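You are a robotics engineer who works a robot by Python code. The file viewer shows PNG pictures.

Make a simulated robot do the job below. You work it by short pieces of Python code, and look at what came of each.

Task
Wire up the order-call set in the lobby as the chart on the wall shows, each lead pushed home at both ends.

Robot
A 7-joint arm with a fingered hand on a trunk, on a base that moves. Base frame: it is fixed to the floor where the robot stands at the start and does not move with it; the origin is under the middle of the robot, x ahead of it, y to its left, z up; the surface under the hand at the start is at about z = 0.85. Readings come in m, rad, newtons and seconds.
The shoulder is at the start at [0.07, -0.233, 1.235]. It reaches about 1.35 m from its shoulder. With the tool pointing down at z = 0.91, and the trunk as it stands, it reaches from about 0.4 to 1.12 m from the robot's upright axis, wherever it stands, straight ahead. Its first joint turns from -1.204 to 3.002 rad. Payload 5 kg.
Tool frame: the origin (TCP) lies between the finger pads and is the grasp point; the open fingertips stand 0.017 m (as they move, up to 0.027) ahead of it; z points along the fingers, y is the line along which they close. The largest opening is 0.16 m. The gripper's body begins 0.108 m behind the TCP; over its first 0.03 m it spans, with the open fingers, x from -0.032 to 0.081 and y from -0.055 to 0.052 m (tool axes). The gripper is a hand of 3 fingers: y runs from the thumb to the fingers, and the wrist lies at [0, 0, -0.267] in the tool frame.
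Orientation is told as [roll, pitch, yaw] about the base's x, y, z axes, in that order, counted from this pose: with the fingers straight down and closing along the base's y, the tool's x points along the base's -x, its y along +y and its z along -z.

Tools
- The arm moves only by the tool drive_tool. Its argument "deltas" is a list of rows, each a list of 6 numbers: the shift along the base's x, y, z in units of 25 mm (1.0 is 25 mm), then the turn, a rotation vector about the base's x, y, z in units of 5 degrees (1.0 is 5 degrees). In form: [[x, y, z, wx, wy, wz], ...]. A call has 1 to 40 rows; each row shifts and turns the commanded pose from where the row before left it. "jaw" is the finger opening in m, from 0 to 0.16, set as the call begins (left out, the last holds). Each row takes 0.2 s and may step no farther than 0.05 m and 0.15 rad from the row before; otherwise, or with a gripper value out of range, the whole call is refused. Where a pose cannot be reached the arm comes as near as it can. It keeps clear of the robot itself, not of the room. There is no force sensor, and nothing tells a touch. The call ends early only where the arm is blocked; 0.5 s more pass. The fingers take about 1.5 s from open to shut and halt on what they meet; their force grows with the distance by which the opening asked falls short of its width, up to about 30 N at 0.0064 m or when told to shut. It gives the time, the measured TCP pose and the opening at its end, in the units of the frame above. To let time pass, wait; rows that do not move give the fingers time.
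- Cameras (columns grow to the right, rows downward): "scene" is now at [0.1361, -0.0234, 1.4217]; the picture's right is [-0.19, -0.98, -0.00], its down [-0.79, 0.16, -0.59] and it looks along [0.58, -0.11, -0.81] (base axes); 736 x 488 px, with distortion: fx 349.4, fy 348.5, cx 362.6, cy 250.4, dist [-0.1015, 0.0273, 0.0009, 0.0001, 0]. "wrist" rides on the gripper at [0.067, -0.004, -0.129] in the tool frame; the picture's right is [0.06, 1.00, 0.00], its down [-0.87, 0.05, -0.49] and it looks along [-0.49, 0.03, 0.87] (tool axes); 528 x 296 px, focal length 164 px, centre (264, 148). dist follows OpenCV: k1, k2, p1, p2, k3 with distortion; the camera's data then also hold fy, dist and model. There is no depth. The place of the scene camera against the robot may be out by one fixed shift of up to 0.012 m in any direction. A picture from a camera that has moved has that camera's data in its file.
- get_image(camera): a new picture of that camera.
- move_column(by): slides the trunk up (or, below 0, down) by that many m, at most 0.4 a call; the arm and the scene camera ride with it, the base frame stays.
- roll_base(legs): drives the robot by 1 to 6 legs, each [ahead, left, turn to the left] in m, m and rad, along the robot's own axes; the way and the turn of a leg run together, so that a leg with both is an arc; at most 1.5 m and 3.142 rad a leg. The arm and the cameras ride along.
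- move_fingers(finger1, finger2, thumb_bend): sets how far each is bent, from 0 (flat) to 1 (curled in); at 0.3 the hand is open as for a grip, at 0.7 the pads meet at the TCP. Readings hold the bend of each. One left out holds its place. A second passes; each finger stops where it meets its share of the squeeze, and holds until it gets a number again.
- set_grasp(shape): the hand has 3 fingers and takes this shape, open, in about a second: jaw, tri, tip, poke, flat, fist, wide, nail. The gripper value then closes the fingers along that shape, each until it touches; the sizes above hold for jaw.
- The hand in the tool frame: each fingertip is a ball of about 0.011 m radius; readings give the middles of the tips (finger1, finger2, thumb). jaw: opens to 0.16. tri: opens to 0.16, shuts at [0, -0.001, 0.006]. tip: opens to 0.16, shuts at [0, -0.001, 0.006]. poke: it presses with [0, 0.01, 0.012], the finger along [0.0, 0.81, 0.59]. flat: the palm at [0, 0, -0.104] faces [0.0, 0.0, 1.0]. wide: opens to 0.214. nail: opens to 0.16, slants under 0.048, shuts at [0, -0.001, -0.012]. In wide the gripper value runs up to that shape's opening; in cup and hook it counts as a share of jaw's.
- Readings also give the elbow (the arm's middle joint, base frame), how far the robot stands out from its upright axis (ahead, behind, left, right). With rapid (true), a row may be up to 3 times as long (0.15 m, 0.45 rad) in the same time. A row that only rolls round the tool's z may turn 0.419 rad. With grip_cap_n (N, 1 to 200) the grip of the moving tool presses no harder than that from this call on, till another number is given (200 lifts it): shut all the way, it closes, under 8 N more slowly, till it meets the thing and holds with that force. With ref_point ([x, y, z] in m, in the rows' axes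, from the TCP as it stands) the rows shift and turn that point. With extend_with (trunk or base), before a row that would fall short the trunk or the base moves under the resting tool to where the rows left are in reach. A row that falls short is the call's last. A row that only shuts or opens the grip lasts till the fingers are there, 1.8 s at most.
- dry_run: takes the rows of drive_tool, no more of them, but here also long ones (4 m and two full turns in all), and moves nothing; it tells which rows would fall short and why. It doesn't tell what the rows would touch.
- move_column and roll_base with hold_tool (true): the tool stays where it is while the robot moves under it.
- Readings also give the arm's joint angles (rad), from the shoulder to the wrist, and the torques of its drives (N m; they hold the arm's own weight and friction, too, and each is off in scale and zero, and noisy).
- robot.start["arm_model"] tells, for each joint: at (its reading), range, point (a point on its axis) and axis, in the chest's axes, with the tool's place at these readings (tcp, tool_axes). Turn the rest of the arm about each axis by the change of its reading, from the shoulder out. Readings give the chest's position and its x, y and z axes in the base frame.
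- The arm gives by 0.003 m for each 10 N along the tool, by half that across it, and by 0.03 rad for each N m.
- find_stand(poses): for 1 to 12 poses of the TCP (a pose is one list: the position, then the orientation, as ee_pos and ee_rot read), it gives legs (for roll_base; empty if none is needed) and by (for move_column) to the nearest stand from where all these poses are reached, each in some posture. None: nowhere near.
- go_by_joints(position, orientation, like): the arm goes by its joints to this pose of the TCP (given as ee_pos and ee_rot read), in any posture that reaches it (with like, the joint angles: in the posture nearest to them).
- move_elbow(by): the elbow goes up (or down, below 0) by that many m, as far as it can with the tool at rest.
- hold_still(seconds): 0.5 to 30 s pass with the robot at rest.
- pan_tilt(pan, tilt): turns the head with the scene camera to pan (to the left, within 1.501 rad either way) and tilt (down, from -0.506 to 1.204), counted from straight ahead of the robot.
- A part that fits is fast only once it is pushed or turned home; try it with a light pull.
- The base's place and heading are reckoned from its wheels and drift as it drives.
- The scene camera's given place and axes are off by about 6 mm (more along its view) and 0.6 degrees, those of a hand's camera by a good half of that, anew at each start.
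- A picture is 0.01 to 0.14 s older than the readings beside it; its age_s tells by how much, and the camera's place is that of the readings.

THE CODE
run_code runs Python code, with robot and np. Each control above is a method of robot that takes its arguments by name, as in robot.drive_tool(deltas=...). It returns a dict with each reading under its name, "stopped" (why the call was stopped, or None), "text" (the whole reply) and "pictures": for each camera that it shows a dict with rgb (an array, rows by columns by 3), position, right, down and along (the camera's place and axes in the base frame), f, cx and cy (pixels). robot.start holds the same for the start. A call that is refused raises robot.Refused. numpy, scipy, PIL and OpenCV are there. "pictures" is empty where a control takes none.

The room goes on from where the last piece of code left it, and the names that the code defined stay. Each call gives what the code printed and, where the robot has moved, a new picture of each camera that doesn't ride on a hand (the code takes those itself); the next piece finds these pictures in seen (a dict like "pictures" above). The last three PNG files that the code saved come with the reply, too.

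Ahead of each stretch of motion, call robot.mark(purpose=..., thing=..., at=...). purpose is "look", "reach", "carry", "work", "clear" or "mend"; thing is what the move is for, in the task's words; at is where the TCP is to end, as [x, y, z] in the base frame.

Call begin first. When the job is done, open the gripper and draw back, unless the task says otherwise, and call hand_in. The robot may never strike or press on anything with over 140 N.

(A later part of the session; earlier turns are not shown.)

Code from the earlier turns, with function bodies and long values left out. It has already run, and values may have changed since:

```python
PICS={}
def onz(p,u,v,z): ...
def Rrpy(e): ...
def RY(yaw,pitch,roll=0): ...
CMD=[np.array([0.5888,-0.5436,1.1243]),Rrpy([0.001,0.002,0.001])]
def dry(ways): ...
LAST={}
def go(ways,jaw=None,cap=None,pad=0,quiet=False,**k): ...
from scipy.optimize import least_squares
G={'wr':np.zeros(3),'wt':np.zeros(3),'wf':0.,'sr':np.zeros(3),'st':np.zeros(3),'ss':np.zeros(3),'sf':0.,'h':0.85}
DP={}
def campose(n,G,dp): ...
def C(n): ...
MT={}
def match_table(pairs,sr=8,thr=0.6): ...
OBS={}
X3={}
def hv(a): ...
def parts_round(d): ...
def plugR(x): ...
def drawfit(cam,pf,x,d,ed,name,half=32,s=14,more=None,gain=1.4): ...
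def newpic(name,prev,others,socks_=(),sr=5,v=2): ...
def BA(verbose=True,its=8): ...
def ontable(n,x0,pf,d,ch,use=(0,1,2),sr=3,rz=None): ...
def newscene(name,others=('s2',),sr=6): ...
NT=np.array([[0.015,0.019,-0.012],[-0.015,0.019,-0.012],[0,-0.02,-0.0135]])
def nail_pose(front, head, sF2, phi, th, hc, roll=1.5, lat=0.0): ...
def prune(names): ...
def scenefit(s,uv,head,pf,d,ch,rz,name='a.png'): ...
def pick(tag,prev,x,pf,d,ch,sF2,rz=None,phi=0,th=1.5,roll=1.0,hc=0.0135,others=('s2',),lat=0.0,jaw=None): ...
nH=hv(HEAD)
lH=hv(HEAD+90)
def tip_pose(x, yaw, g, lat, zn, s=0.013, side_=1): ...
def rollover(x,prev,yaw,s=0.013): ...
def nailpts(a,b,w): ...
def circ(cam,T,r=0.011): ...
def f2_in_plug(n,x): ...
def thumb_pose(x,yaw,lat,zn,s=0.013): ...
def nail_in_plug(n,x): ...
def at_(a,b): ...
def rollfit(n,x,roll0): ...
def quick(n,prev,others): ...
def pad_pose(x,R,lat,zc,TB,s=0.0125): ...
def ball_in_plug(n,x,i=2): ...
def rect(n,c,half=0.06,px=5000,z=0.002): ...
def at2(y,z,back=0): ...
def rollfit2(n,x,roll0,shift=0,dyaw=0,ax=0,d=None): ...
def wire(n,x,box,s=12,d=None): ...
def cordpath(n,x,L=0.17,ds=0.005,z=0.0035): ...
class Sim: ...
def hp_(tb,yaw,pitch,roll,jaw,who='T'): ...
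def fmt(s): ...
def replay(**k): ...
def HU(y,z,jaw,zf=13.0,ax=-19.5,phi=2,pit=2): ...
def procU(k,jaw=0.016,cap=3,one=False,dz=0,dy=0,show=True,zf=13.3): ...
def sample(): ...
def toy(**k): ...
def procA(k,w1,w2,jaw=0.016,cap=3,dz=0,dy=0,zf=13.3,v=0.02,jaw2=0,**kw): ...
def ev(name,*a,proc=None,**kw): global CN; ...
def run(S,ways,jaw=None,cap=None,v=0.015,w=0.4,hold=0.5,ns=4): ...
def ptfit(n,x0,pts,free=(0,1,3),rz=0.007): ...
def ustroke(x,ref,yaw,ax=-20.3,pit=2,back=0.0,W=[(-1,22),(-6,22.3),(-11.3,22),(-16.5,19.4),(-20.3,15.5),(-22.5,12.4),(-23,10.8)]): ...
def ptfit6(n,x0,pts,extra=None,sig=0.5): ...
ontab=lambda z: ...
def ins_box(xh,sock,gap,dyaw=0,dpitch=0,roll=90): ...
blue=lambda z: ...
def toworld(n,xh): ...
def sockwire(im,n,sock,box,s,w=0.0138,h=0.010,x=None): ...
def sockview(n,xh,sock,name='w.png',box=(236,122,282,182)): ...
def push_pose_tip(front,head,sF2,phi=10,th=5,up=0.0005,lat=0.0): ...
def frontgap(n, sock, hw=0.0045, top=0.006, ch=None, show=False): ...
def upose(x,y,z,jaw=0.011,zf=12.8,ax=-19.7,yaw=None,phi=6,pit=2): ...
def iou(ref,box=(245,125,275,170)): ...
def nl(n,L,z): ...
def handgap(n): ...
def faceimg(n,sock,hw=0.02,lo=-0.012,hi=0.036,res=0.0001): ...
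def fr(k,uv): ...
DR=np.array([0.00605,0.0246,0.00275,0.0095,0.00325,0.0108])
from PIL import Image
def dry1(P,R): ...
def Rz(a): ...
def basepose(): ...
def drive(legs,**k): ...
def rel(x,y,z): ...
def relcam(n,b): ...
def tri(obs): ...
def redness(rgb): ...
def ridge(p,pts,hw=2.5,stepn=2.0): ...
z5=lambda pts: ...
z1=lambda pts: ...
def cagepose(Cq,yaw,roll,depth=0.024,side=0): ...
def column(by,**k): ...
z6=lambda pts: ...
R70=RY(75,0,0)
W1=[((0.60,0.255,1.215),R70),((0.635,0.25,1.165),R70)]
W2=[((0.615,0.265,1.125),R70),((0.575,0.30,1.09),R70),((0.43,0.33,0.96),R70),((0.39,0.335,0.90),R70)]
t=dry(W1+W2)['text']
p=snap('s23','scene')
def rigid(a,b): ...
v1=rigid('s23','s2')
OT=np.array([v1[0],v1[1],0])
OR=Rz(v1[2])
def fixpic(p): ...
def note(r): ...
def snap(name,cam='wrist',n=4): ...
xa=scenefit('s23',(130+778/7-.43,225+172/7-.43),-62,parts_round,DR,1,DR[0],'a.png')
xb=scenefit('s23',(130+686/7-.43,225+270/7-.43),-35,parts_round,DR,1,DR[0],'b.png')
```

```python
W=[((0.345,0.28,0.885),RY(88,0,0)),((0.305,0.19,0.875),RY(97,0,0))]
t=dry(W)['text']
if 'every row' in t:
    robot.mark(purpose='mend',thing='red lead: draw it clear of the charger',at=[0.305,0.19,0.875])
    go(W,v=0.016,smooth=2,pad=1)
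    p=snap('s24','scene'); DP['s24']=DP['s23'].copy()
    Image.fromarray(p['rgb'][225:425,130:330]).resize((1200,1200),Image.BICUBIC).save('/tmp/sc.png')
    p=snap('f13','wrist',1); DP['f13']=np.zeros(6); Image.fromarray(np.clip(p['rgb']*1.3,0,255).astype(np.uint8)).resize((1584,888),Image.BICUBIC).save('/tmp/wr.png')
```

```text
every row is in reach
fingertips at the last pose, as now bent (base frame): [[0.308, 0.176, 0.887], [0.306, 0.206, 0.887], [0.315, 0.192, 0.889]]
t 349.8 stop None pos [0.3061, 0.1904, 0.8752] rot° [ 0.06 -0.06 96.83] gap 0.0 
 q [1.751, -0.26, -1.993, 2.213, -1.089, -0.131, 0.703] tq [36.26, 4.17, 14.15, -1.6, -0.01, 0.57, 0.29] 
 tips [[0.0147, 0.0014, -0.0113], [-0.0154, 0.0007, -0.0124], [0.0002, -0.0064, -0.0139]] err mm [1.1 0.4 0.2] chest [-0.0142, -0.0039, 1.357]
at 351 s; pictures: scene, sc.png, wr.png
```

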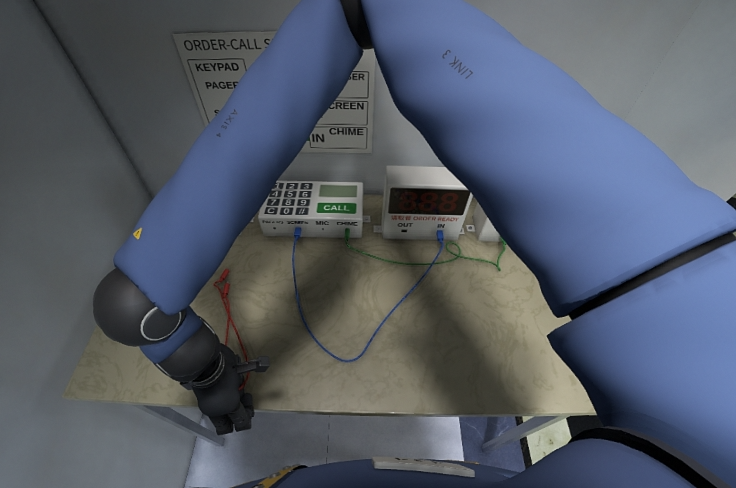

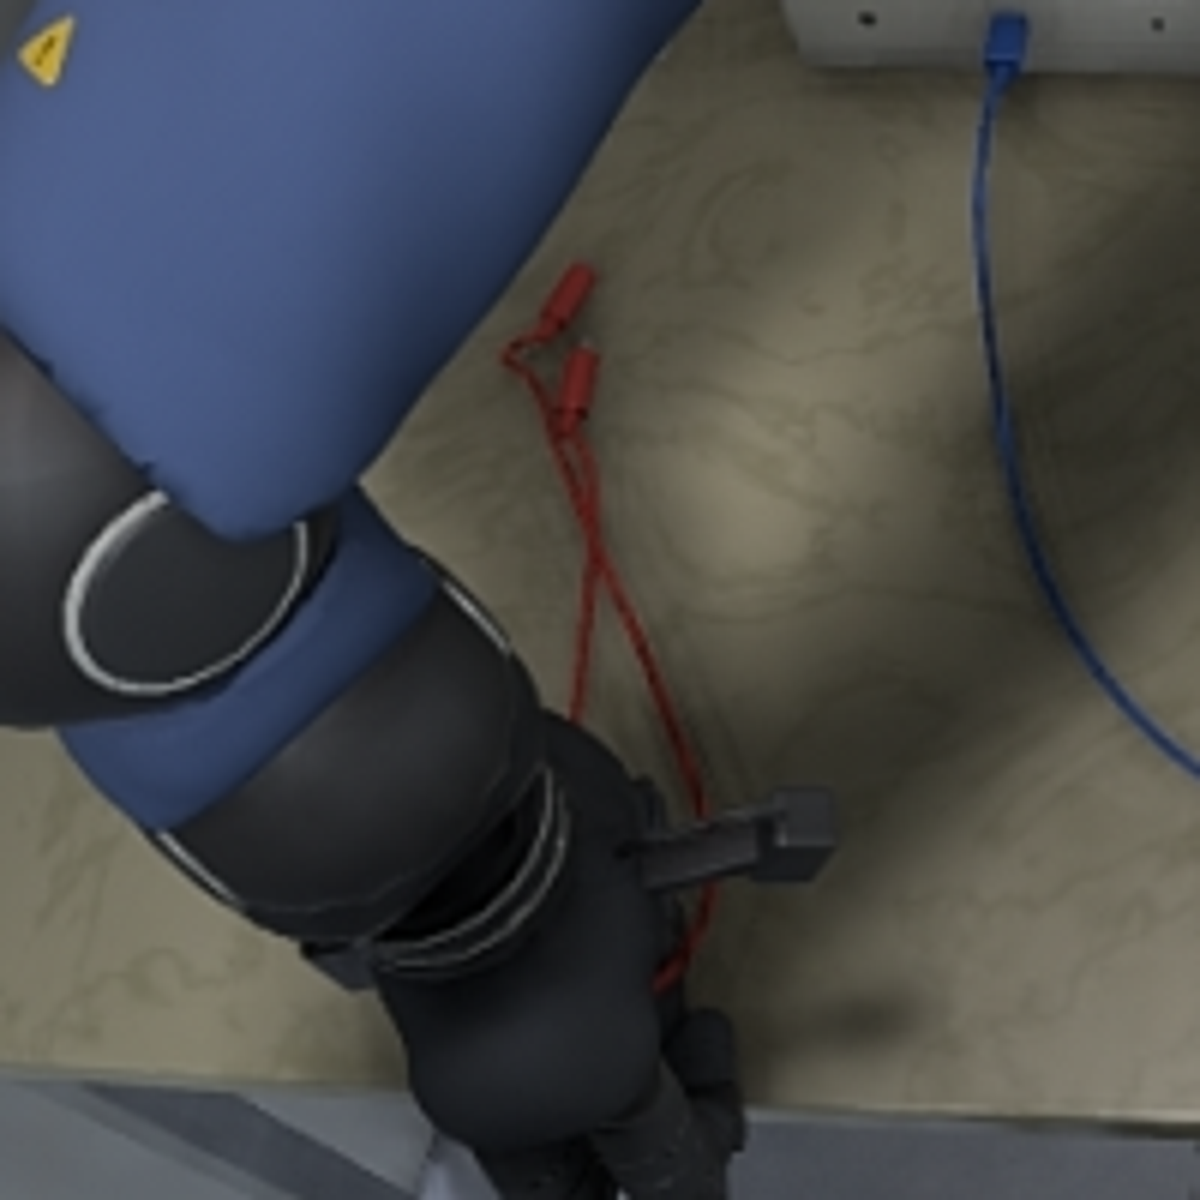

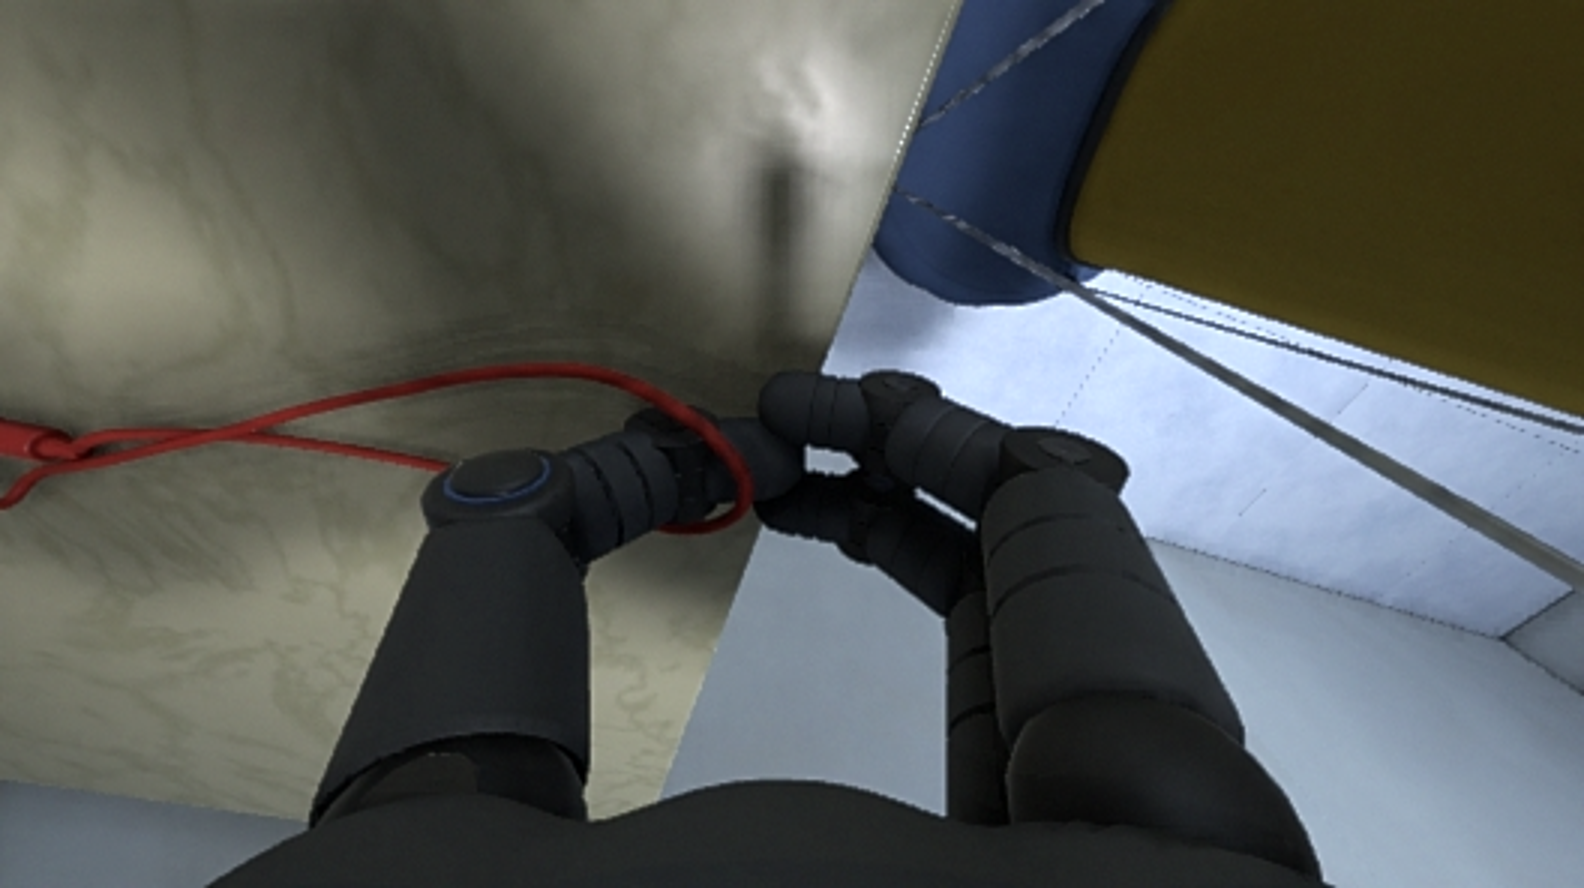

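```python
robot.mark(purpose='clear',thing='red lead',at=[0.36,0.2,0.95])
go([(CMD[0]+[0.006,0,0.002],CMD[1])],jaw=0.065,nmin=3,quiet=True)
go([(CMD[0]+[0.02,0.003,0.025],RY(92,0,0)),((0.37,0.205,0.95),RY(75,0,0))],v=0.018,smooth=1)
p=snap('s24','scene',2)
Image.fromarray(p['rgb'][225:425,130:330]).resize((1000,1000),Image.BICUBIC).save('/tmp/sc.png')
p=snap('f13','wrist',1); Image.fromarray(np.clip(p['rgb']*1.3,0,255).astype(np.uint8)).resize((1584,888),Image.BICUBIC).save('/tmp/wr.png')
```

```text
t 354.6 stop None pos [0.3711, 0.2045, 0.9508] rot° [-0.11 -0.06 74.71] gap 0.0642 
 q [1.836, -0.164, -1.874, 2.161, -1.143, 0.03, 0.972] tq [38.68, 6.15, 14.74, -4.78, 0.03, 0.65, 0.12] 
 tips [[0.0148, 0.0429, 0.0008], [-0.0153, 0.0434, 0.0005], [0.0, -0.0438, 0.0]] err mm [ 1.1 -0.5  0.8] chest [-0.014, -0.0042, 1.3573]
at 355 s; pictures: scene, sc.png, wr.png
```

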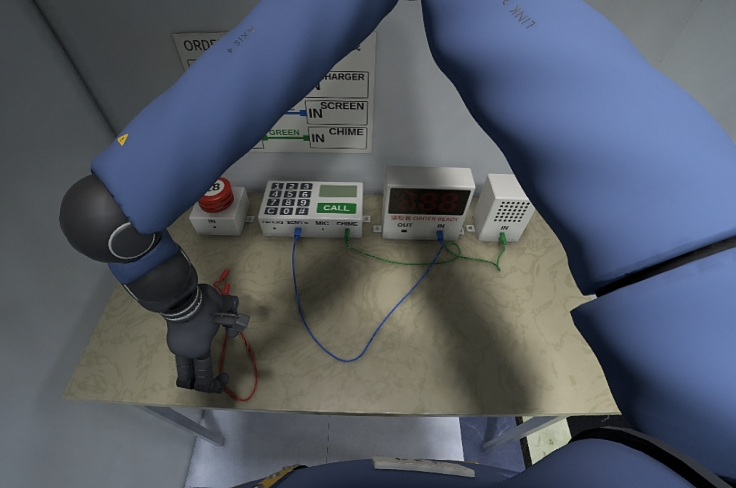

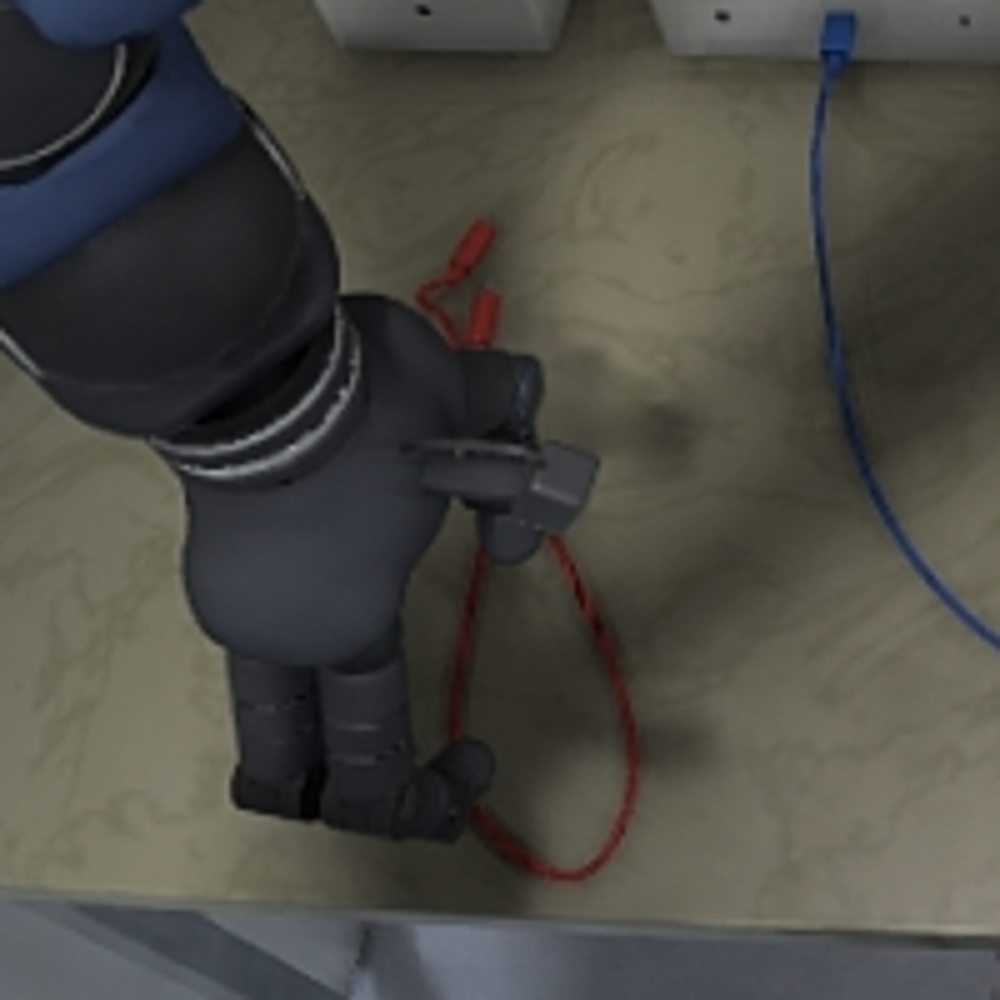

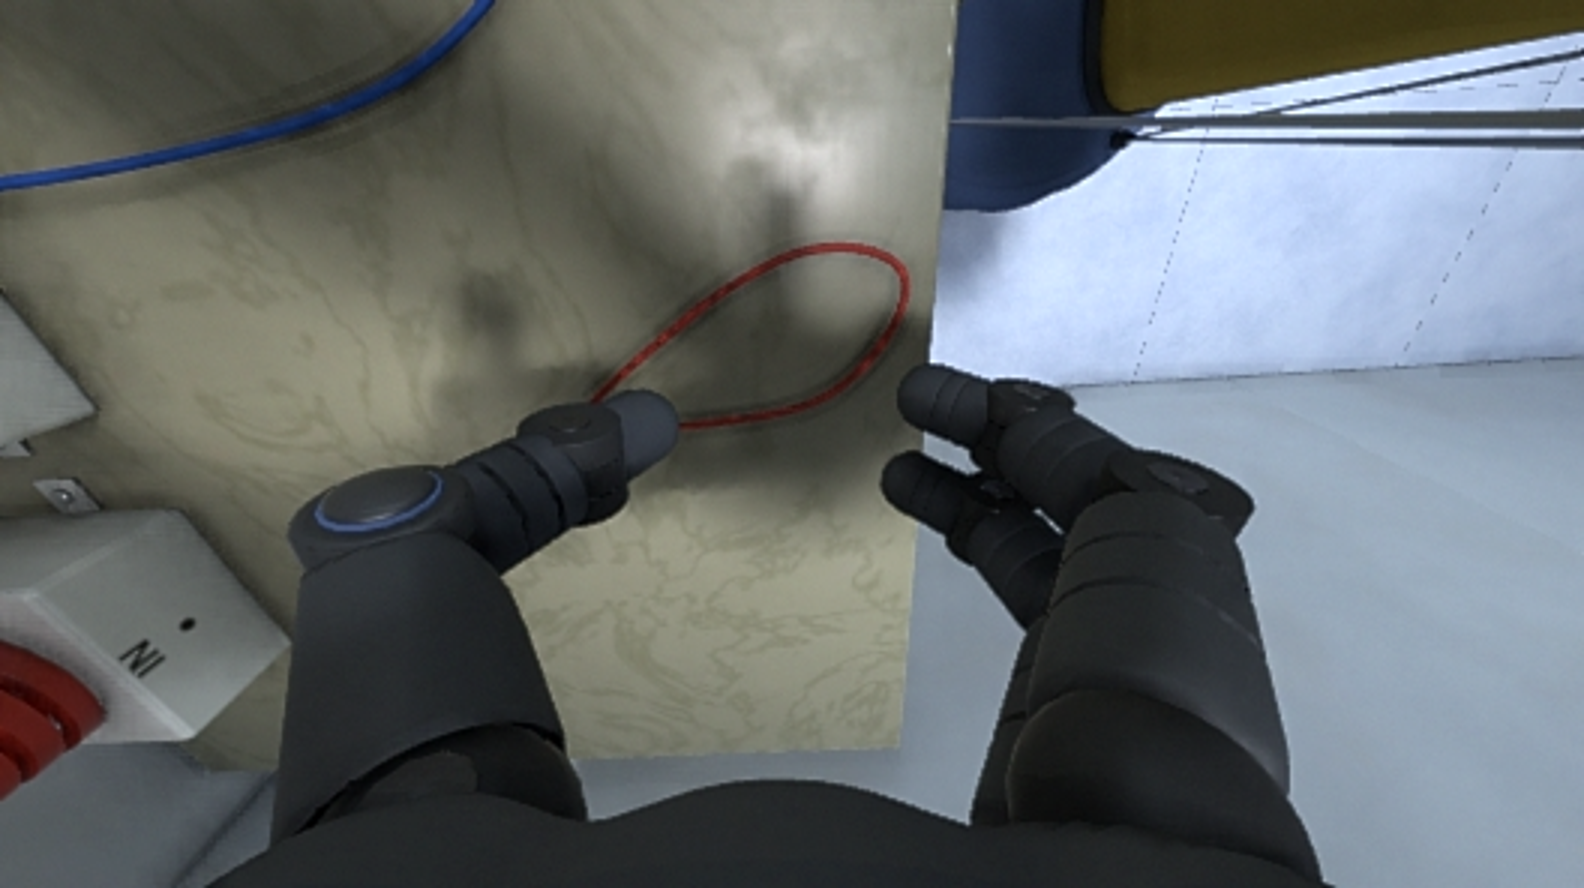

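```python
def crop(n,box=(240,125,280,185),s=12,g=1.6):
    a=PICS[n]['rgb'][box[1]:box[3],box[0]:box[2]].astype(float)*g
    return np.array(Image.fromarray(np.clip(a,0,255).astype(np.uint8)).resize(((box[2]-box[0])*s,(box[3]-box[1])*s),Image.BICUBIC))
names=[n for n in PICS if n.startswith('r1')]+['p1a']; print([(n,PICS[n]['tips'].round(4).tolist()) for n in names[-5:]])
Image.fromarray(np.hstack([crop(n) for n in names[-4:]])).save('/tmp/a.png')
gn=['g2f','k1a','k1b','c1a','c1b']; print([(n,PICS[n]['tips'].round(4).tolist()) for n in gn])
Image.fromarray(np.hstack([crop(n) for n in gn[:4]])).save('/tmp/b.png')
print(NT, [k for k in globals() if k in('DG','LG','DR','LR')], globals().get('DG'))
```

```text
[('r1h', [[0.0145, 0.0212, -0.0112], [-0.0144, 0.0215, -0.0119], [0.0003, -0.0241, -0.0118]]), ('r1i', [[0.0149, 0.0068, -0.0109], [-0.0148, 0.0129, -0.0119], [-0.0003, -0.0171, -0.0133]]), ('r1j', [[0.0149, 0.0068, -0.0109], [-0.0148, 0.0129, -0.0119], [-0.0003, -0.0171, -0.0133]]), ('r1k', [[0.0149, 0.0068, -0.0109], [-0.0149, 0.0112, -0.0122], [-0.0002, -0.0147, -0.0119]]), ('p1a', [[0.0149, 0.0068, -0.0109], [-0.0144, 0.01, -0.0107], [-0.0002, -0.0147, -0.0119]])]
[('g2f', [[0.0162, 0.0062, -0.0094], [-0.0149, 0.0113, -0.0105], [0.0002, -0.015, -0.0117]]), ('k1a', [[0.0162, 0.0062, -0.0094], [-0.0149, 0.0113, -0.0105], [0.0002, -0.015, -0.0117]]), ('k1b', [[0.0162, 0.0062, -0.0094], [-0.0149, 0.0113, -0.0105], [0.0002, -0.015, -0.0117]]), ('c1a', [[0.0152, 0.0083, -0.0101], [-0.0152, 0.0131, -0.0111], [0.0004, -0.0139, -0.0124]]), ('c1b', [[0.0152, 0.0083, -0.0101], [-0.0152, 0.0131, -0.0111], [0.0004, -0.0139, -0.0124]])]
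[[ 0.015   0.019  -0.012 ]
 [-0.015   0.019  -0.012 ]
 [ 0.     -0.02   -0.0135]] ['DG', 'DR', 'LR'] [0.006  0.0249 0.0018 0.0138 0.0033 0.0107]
at 355 s; pictures: a.png, b.png
```

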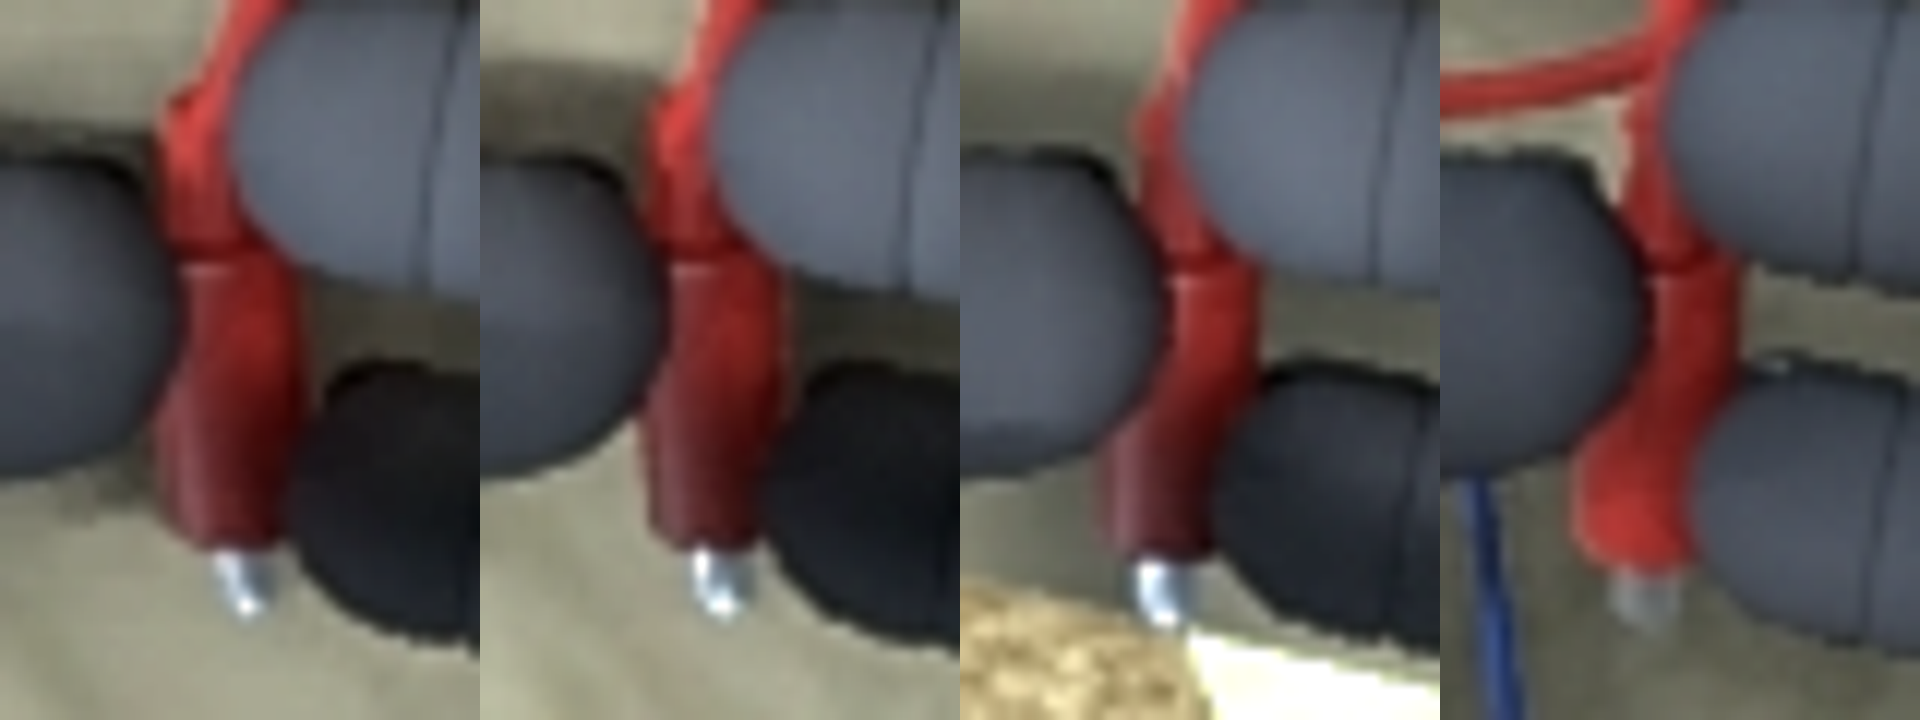

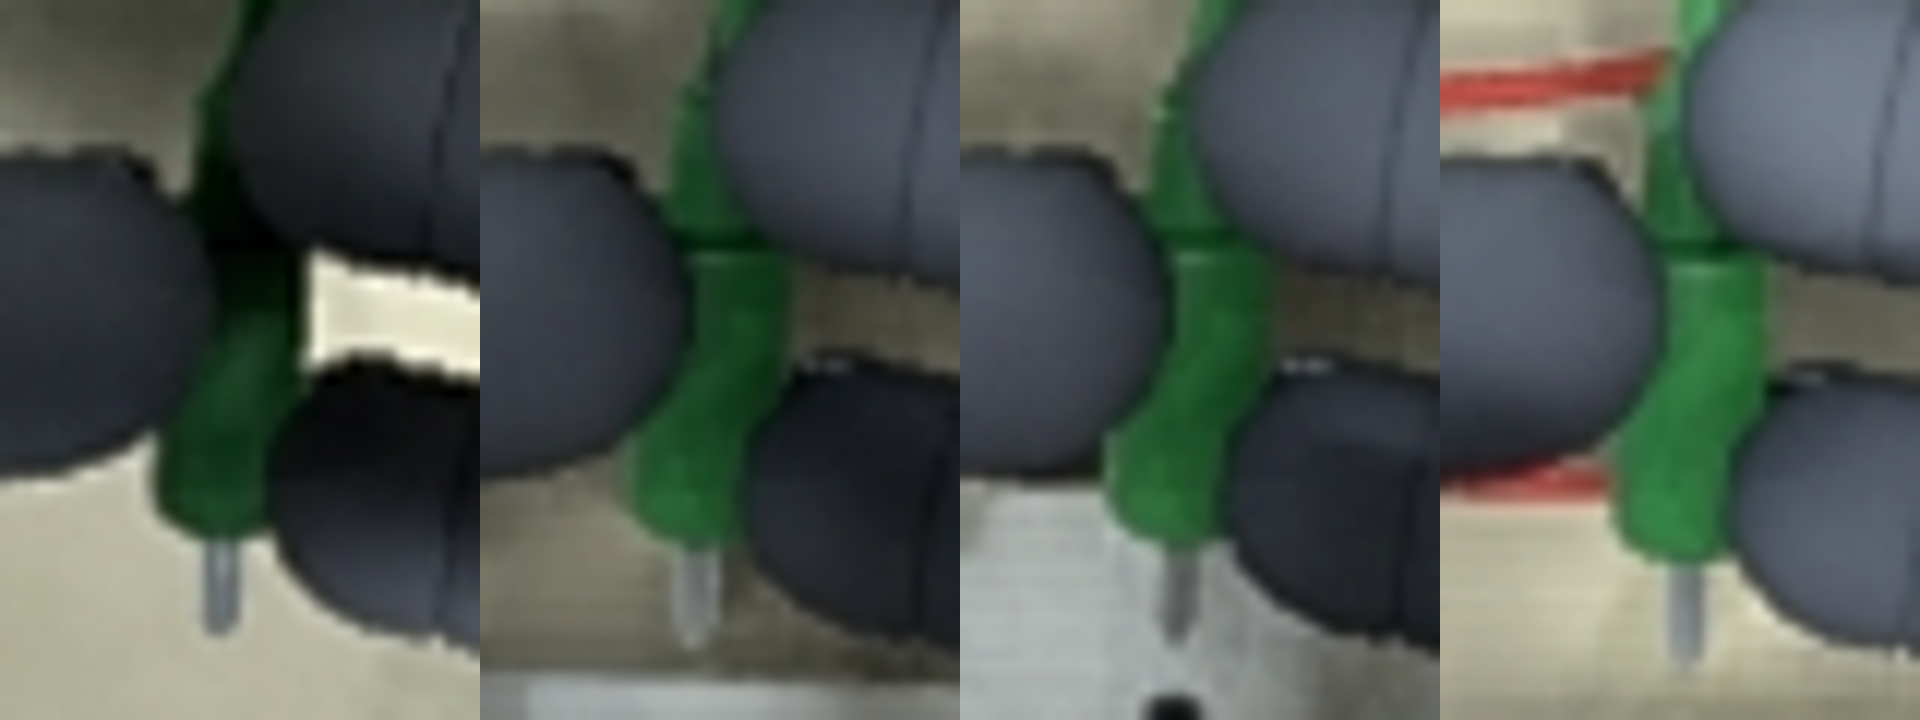

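```python
prune(['s24']); DP['s24']=DP['s23'].copy(); newscene('s24',('s2','s23')); BA(0)
xa=scenefit('s24',(130+487/5-.4,225+224/5-.4),-27,parts_round,DR,1,DR[0],'a.png')
xb=scenefit('s24',(130+487/5-.4,225+293/5-.4),-8,parts_round,DR,1,DR[0],'b.png')
for nm,q in (('B front',xb[:3]),('B back',xb[:3]-0.0246*plugR(xb)[:,0]),('B tip',xb[:3]+0.0095*plugR(xb)[:,0])): print(nm,np.round((q-xa[:3])@plugR(xa)*1e3,1))
for uv in [(450,280),(432,286),(419,296),(428,308),(442,322),(455,342)]:
    q=onz(C('s24'),130+uv[0]/5-.4,225+uv[1]/5-.4,G['h']+0.003); print(np.round((q-xa[:3])@plugR(xa)*1e3,1))
print(xa[:3]@nH,xa[:3]@lH)
```

```text
s24 s2 466 med shift [0.1 0.1] | s24 s23 480 med shift [0.  0.1] | 
plug [0.6266 0.2519 0.8552] -25.0
plug [0.5851 0.2472 0.8552] -1.6
B front [-35.6 -21.8  -0. ]
B back [-58.2 -31.6  -0. ]
B tip [-26.9 -18.   -0. ]
[-31.8   2.2  -3.1]
[-37.7   8.7  -3.1]
[-44.7  11.6  -3.1]
[-49.    3.7  -3.1]
[-53.5  -7.   -3.1]
[-60.9 -18.9  -3.1]
0.5871785118935827 0.33355495986290223
at 355 s; pictures: a.png, b.png
```

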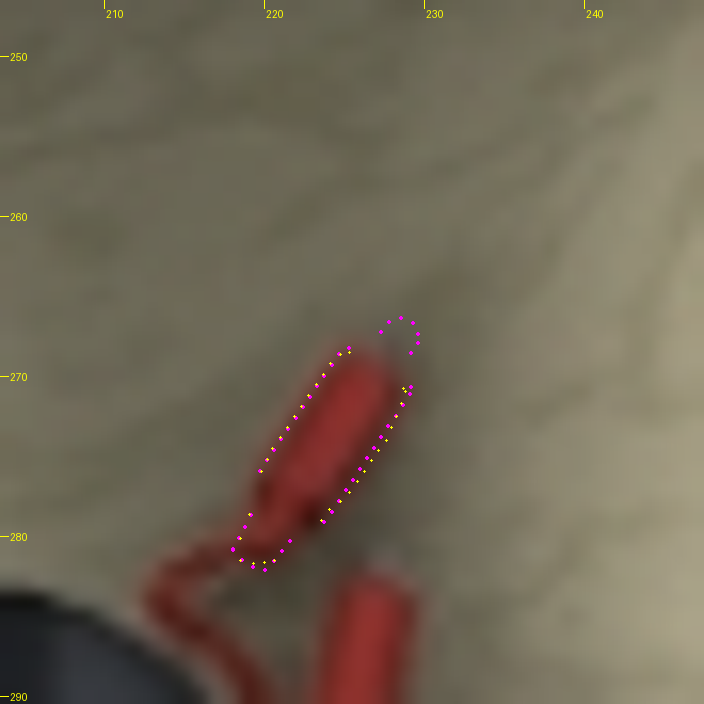

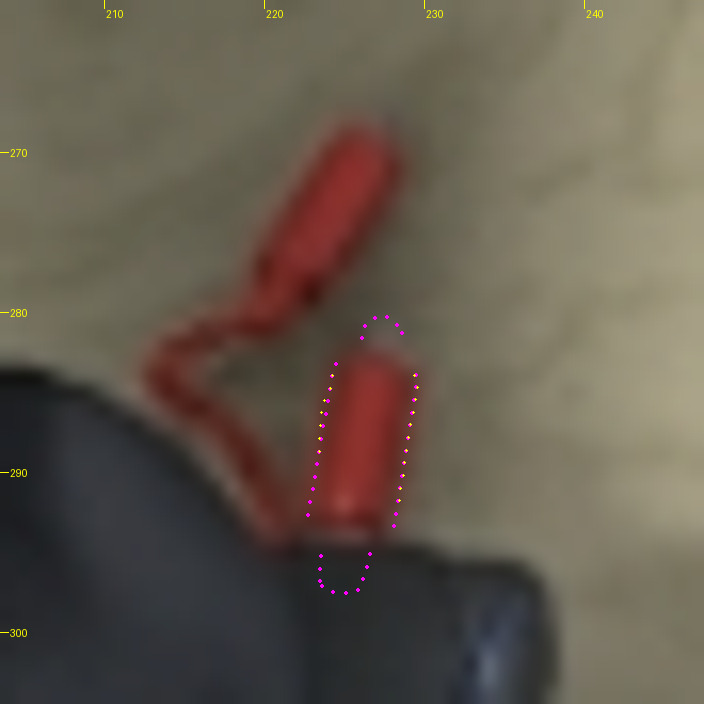

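```python
P,R=nail_pose(xa[:3],np.degrees(xa[3]),-0.0065,0,1.5,0.0135,roll=1.0)
W=[((0.50,0.25,0.945),RY(20,0,0)),(P+[-0.008,0.002,0.05],R),(P+[0,0,0.03],R)]
t=dry(W)['text']
if 'every row' in t:
    robot.mark(purpose='reach',thing='red lead, first plug',at=P.round(3).tolist())
    go(W,jaw=0.02,cap=6,v=0.03,smooth=1,pad=1)
    newpic('ra','p1a',['s2','s23','p1a','b2a','k2a'],['pagers','charger'],sr=8,v=1)
    xa,ed=ontable('ra',xa,parts_round,DR,1); drawfit(C('ra'),parts_round,xa,DR,ed,'a.png',half=50,s=10)
    Image.fromarray(np.clip(PICS['ra']['rgb']*1.3,0,255).astype(np.uint8)).resize((1584,888),Image.BICUBIC).save('/tmp/wr.png')
```

```text
every row is in reach
fingertips at the last pose, as now bent (base frame): [[0.628, 0.303, 0.88], [0.655, 0.29, 0.881], [0.604, 0.218, 0.881]]
t 358.7 stop None pos [0.6194, 0.2551, 0.8806] rot° [  0.63  -1.38 -25.21] gap 0.0198 
 q [1.682, -0.127, -1.958, 1.6, -1.171, 0.068, 2.15] tq [47.49, 3.34, 16.22, -4.79, 0.12, 0.5, 0.15] 
 tips [[0.0149, 0.0209, -0.0117], [-0.015, 0.0198, -0.0121], [-0.0006, -0.0216, -0.0127]] err mm [ 0.2 -0.8 -0.2] chest [-0.0139, -0.0038, 1.3594]
ra p1a 48 med shift [1.2 0.1] | ra s2 99 med shift [0.8 0.2] | ra s23 108 med shift [0.1 0.1] | ra p1a 48 med shift [1.2 0.1] | ra b2a 43 med shift [1.1 0. ] | ra k2a 67 med shift [1.1 0.2] | 
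wr° [ 0.05  0.26 -0.26] wt mm [ 1.1 -1.3 -5.8] wf 0.0021 sf -0.0004 h 0.8492 ± 0.0019 touch []
match med 0.16 big obs {('kscreen', 'k2b'): [-0.1, -2.6]}
   ra [0.11 0.02 0.06] [ 0.2 -0.3 -0.7]
tool vis [0.6203 0.2546 0.8805] [  0.69  -1.27 -25.22] tips clear mm [31.9 33.  32.8]
plug [0.6256 0.2528 0.8552] -21.3 tips in plug frame mm [[-19.3, 21.4, 36.9], [10.4, 18.3, 37.9], [-6.7, -22.0, 37.7]]
at 359 s; pictures: scene, a.png, wr.png
```

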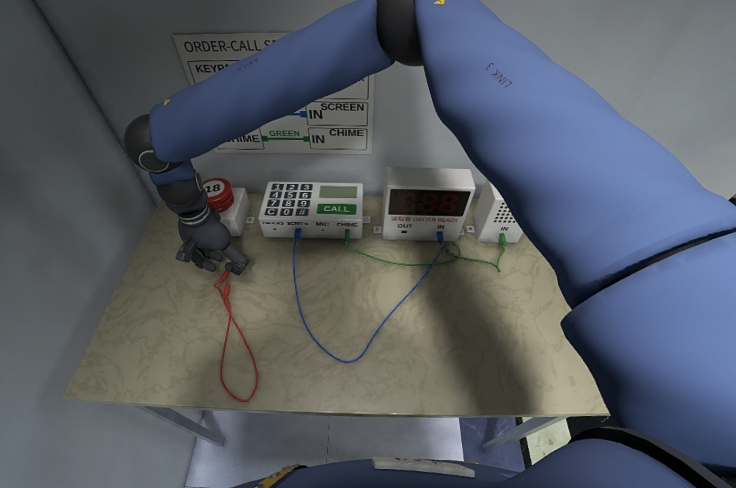

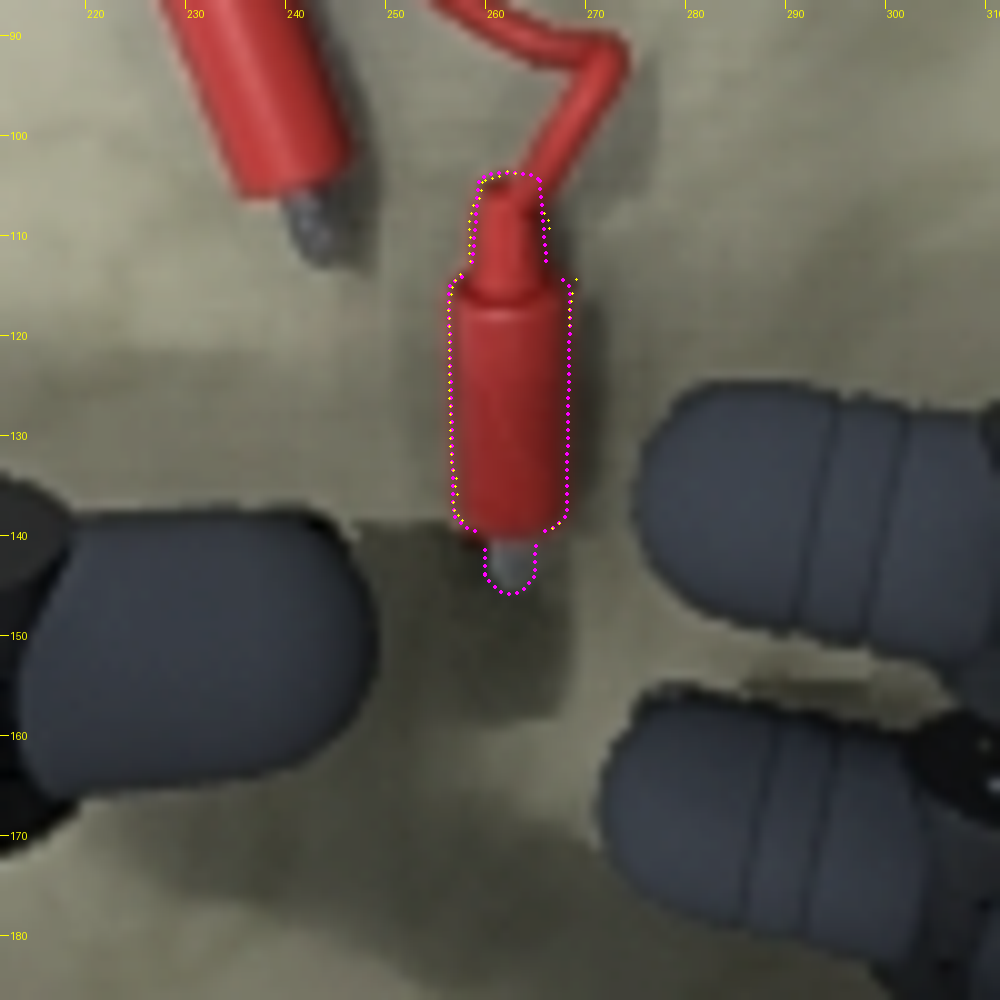

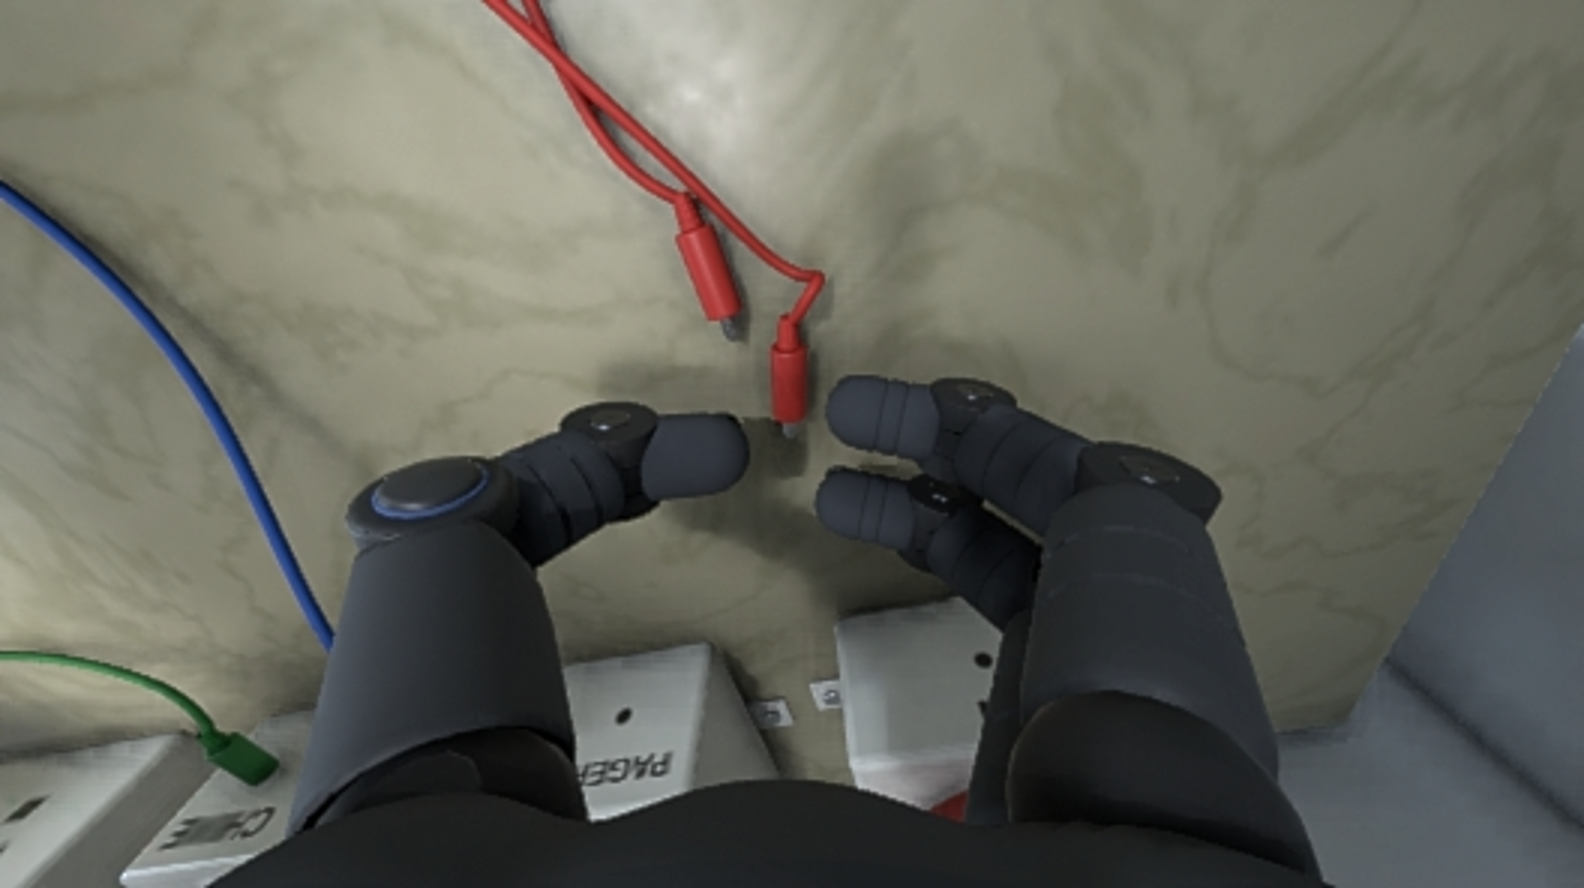

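```python
xb,_=ontable('ra',xb,parts_round,DR,1)
for nm,q in (('B front',xb[:3]),('B back',xb[:3]-0.0246*plugR(xb)[:,0]),('B tip',xb[:3]+0.0095*plugR(xb)[:,0])): print(nm,np.round((q-xa[:3])@plugR(xa)*1e3,1))
for uv in [(265,104.5),(272,92.5),(265,91),(256,86.5)]:
    print([np.round((onz(C('ra'),*uv,G['h']+z)-xa[:3])@plugR(xa)*1e3,1).tolist() for z in (0.002,0.008,0.014)])
for k in ('pagers','charger'): print(k,X3[k]@nH,X3[k]@lH,X3[k][2]-G['h'],[kk[1] for kk in OBS if kk[0]==k])
```

```text
plug [0.5843 0.2471 0.8552] -4.2 tips in plug frame mm [[28.6, 34.9, 36.9], [56.1, 23.1, 37.9], [27.8, -10.4, 37.7]]
B front [-36.4 -20.3   0. ]
B back [-59.9 -27.6   0. ]
B tip [-27.3 -17.5   0. ]
[[-34.4, 2.6, -4.1], [-36.1, 2.4, 1.9], [-37.8, 2.3, 7.9]]
[[-45.8, 9.1, -4.1], [-47.1, 8.8, 1.9], [-48.4, 8.4, 7.9]]
[[-47.2, 2.5, -4.1], [-48.4, 2.4, 1.9], [-49.6, 2.3, 7.9]]
[[-51.2, -5.9, -4.1], [-52.3, -5.7, 1.9], [-53.4, -5.5, 7.9]]
pagers 0.6992486242535837 0.23119487811679618 0.03600201848267914 ['s0', 's1', 's2', 'g1a', 'g1b', 'k1a', 'k1b', 'k1e', 'p1a', 'ra']
charger 0.6996022937974158 0.38807108308171945 0.035849088594831824 ['s0', 's1', 's2', 'b2a', 'ra']
at 359 s; pictures: none, as the robot has not moved
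```

```python
xa,ed=pick('ra','ra',xa,parts_round,DR,1,-0.0065,others=('s23','s2'),hc=0.0142)
drawfit(C('rad'),parts_round,xa,DR,ed,'a.png',half=50,s=10)
print(tq_ref:=LAST['joint torques'])
```

```text
t 360.1 stop None pos [0.6171, 0.2564, 0.8519] rot° [  0.69  -1.66 -21.49] gap 0.0198 
 q [1.651, -0.14, -1.986, 1.581, -1.147, 0.038, 2.082] tq [47.73, 2.01, 15.93, -3.83, 0.22, 0.59, 0.26] 
 tips [[0.0149, 0.0209, -0.0117], [-0.015, 0.0198, -0.0121], [-0.0006, -0.0216, -0.0127]] err mm [ 0.1 -1.   0.3] chest [-0.0135, -0.004, 1.3593]
rad ra 80 med shift [-0.2  0. ] | rad s23 74 med shift [-0.2 -0. ] | rad s2 65 med shift [-0.4 -0. ] | 
tool vis [0.6185 0.2565 0.8512] [  0.78  -1.55 -21.57] tips clear mm [2.8 4.  3.6]
plug [0.6263 0.2532 0.855 ] -20.5 tips in plug frame mm [[-23.3, 21.4, 7.8], [6.6, 19.7, 9.0], [-8.6, -21.4, 8.6]]
[47.73, 2.01, 15.93, -3.83, 0.22, 0.59, 0.26]
at 360 s; pictures: scene, a.png
```

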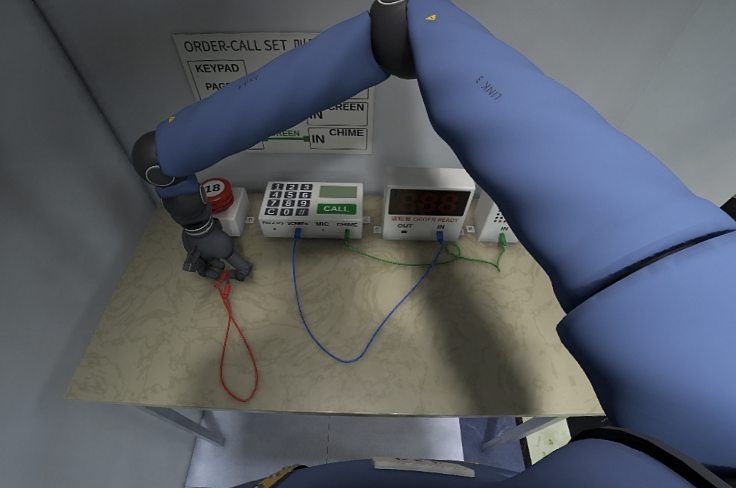

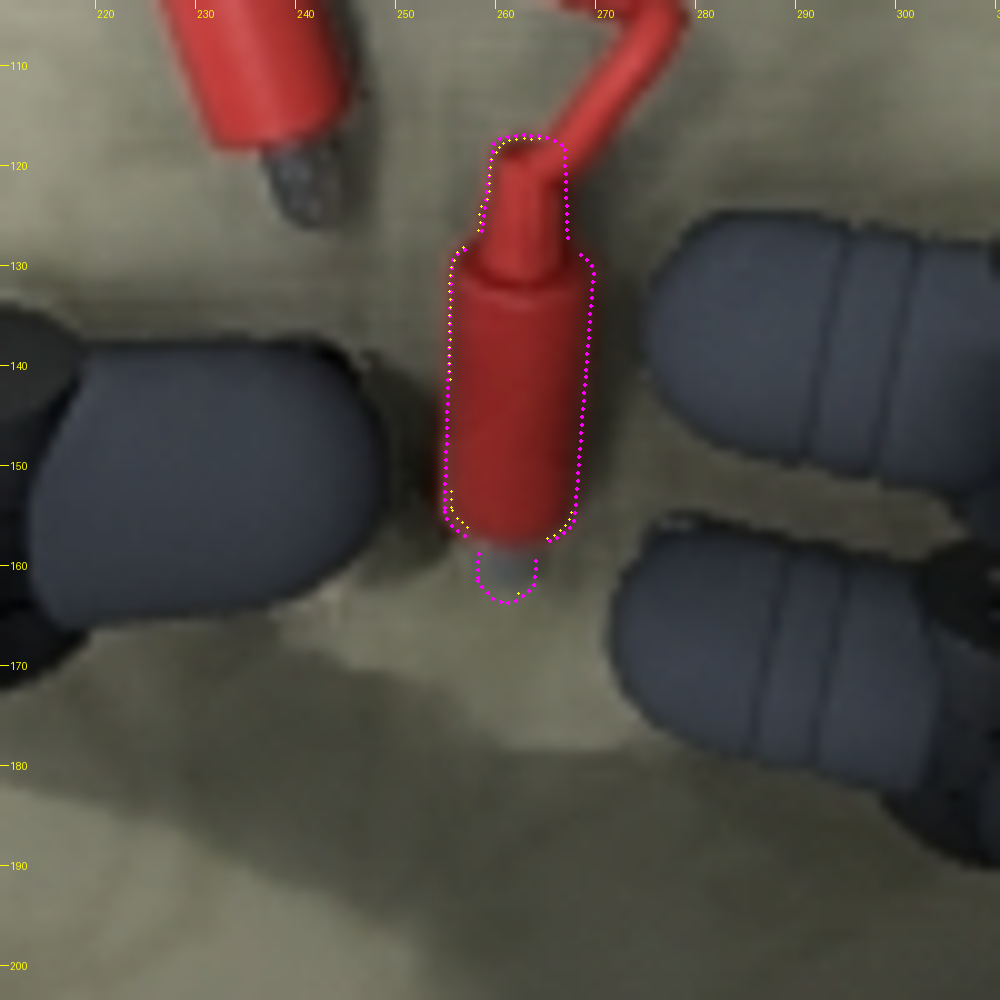

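```python
hd=np.degrees(xa[3])
robot.mark(purpose='mend',thing='red lead, first plug: slide it clear of the other plug',at=(CMD[0]+0.023*hv(hd)).round(3).tolist())
go([(CMD[0],CMD[1])],jaw=0.0,cap=5,nmin=3,quiet=True); print(LAST['fingertips'])
go([(CMD[0]+0.004*hv(hd)+[0,0,0.001],CMD[1]),(CMD[0]+0.023*hv(hd)+0.002*hv(hd+90),CMD[1])],v=0.007,quiet=True); print(LAST['fingertips'])
go([(CMD[0],CMD[1])],jaw=0.021,nmin=2)
newpic('rb','rad',['s23','s2','ra'],v=0)
x0=xa.copy(); x0[:3]+=0.023*hv(hd)+0.002*hv(hd+90)
xa,ed=ontable('rb',x0,parts_round,DR,1,sr=4); drawfit(C('rb'),parts_round,xa,DR,ed,'a.png',half=60,s=9)
```

```text
[[0.0159, 0.0136, -0.0118], [-0.0144, 0.0109, -0.0124], [0.0005, -0.0143, -0.0141]]
[[0.0159, 0.0136, -0.0118], [-0.0144, 0.0109, -0.0124], [0.0005, -0.0143, -0.0141]]
t 364.4 stop None pos [0.6396, 0.2504, 0.8518] rot° [  0.69  -1.66 -21.49] gap 0.0195 
 q [1.658, -0.131, -1.998, 1.548, -1.136, 0.059, 2.042] tq [48.98, 2.53, 16.61, -5.05, 0.06, 0.59, 0.21] 
 tips [[0.0148, 0.02, -0.0126], [-0.0147, 0.0209, -0.012], [0.0001, -0.0222, -0.0137]] err mm [ 0.3 -0.8  0.2] chest [-0.0134, -0.004, 1.3591]
rb rad 60 med shift [0.6 0.2] | rb s23 67 med shift [0.7 0.2] | rb s2 62 med shift [0.9 0.2] | rb ra 59 med shift [0.9 0.2] | 
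tool vis [0.641  0.2502 0.8512] [  0.79  -1.61 -21.57] tips clear mm [3.7 3.9 4.6]
plug [0.6459 0.2455 0.855 ] -24.0 tips in plug frame mm [[-22.4, 21.5, 8.6], [7.1, 23.6, 8.9], [-5.9, -20.1, 9.6]]
at 364 s; pictures: scene, a.png
```

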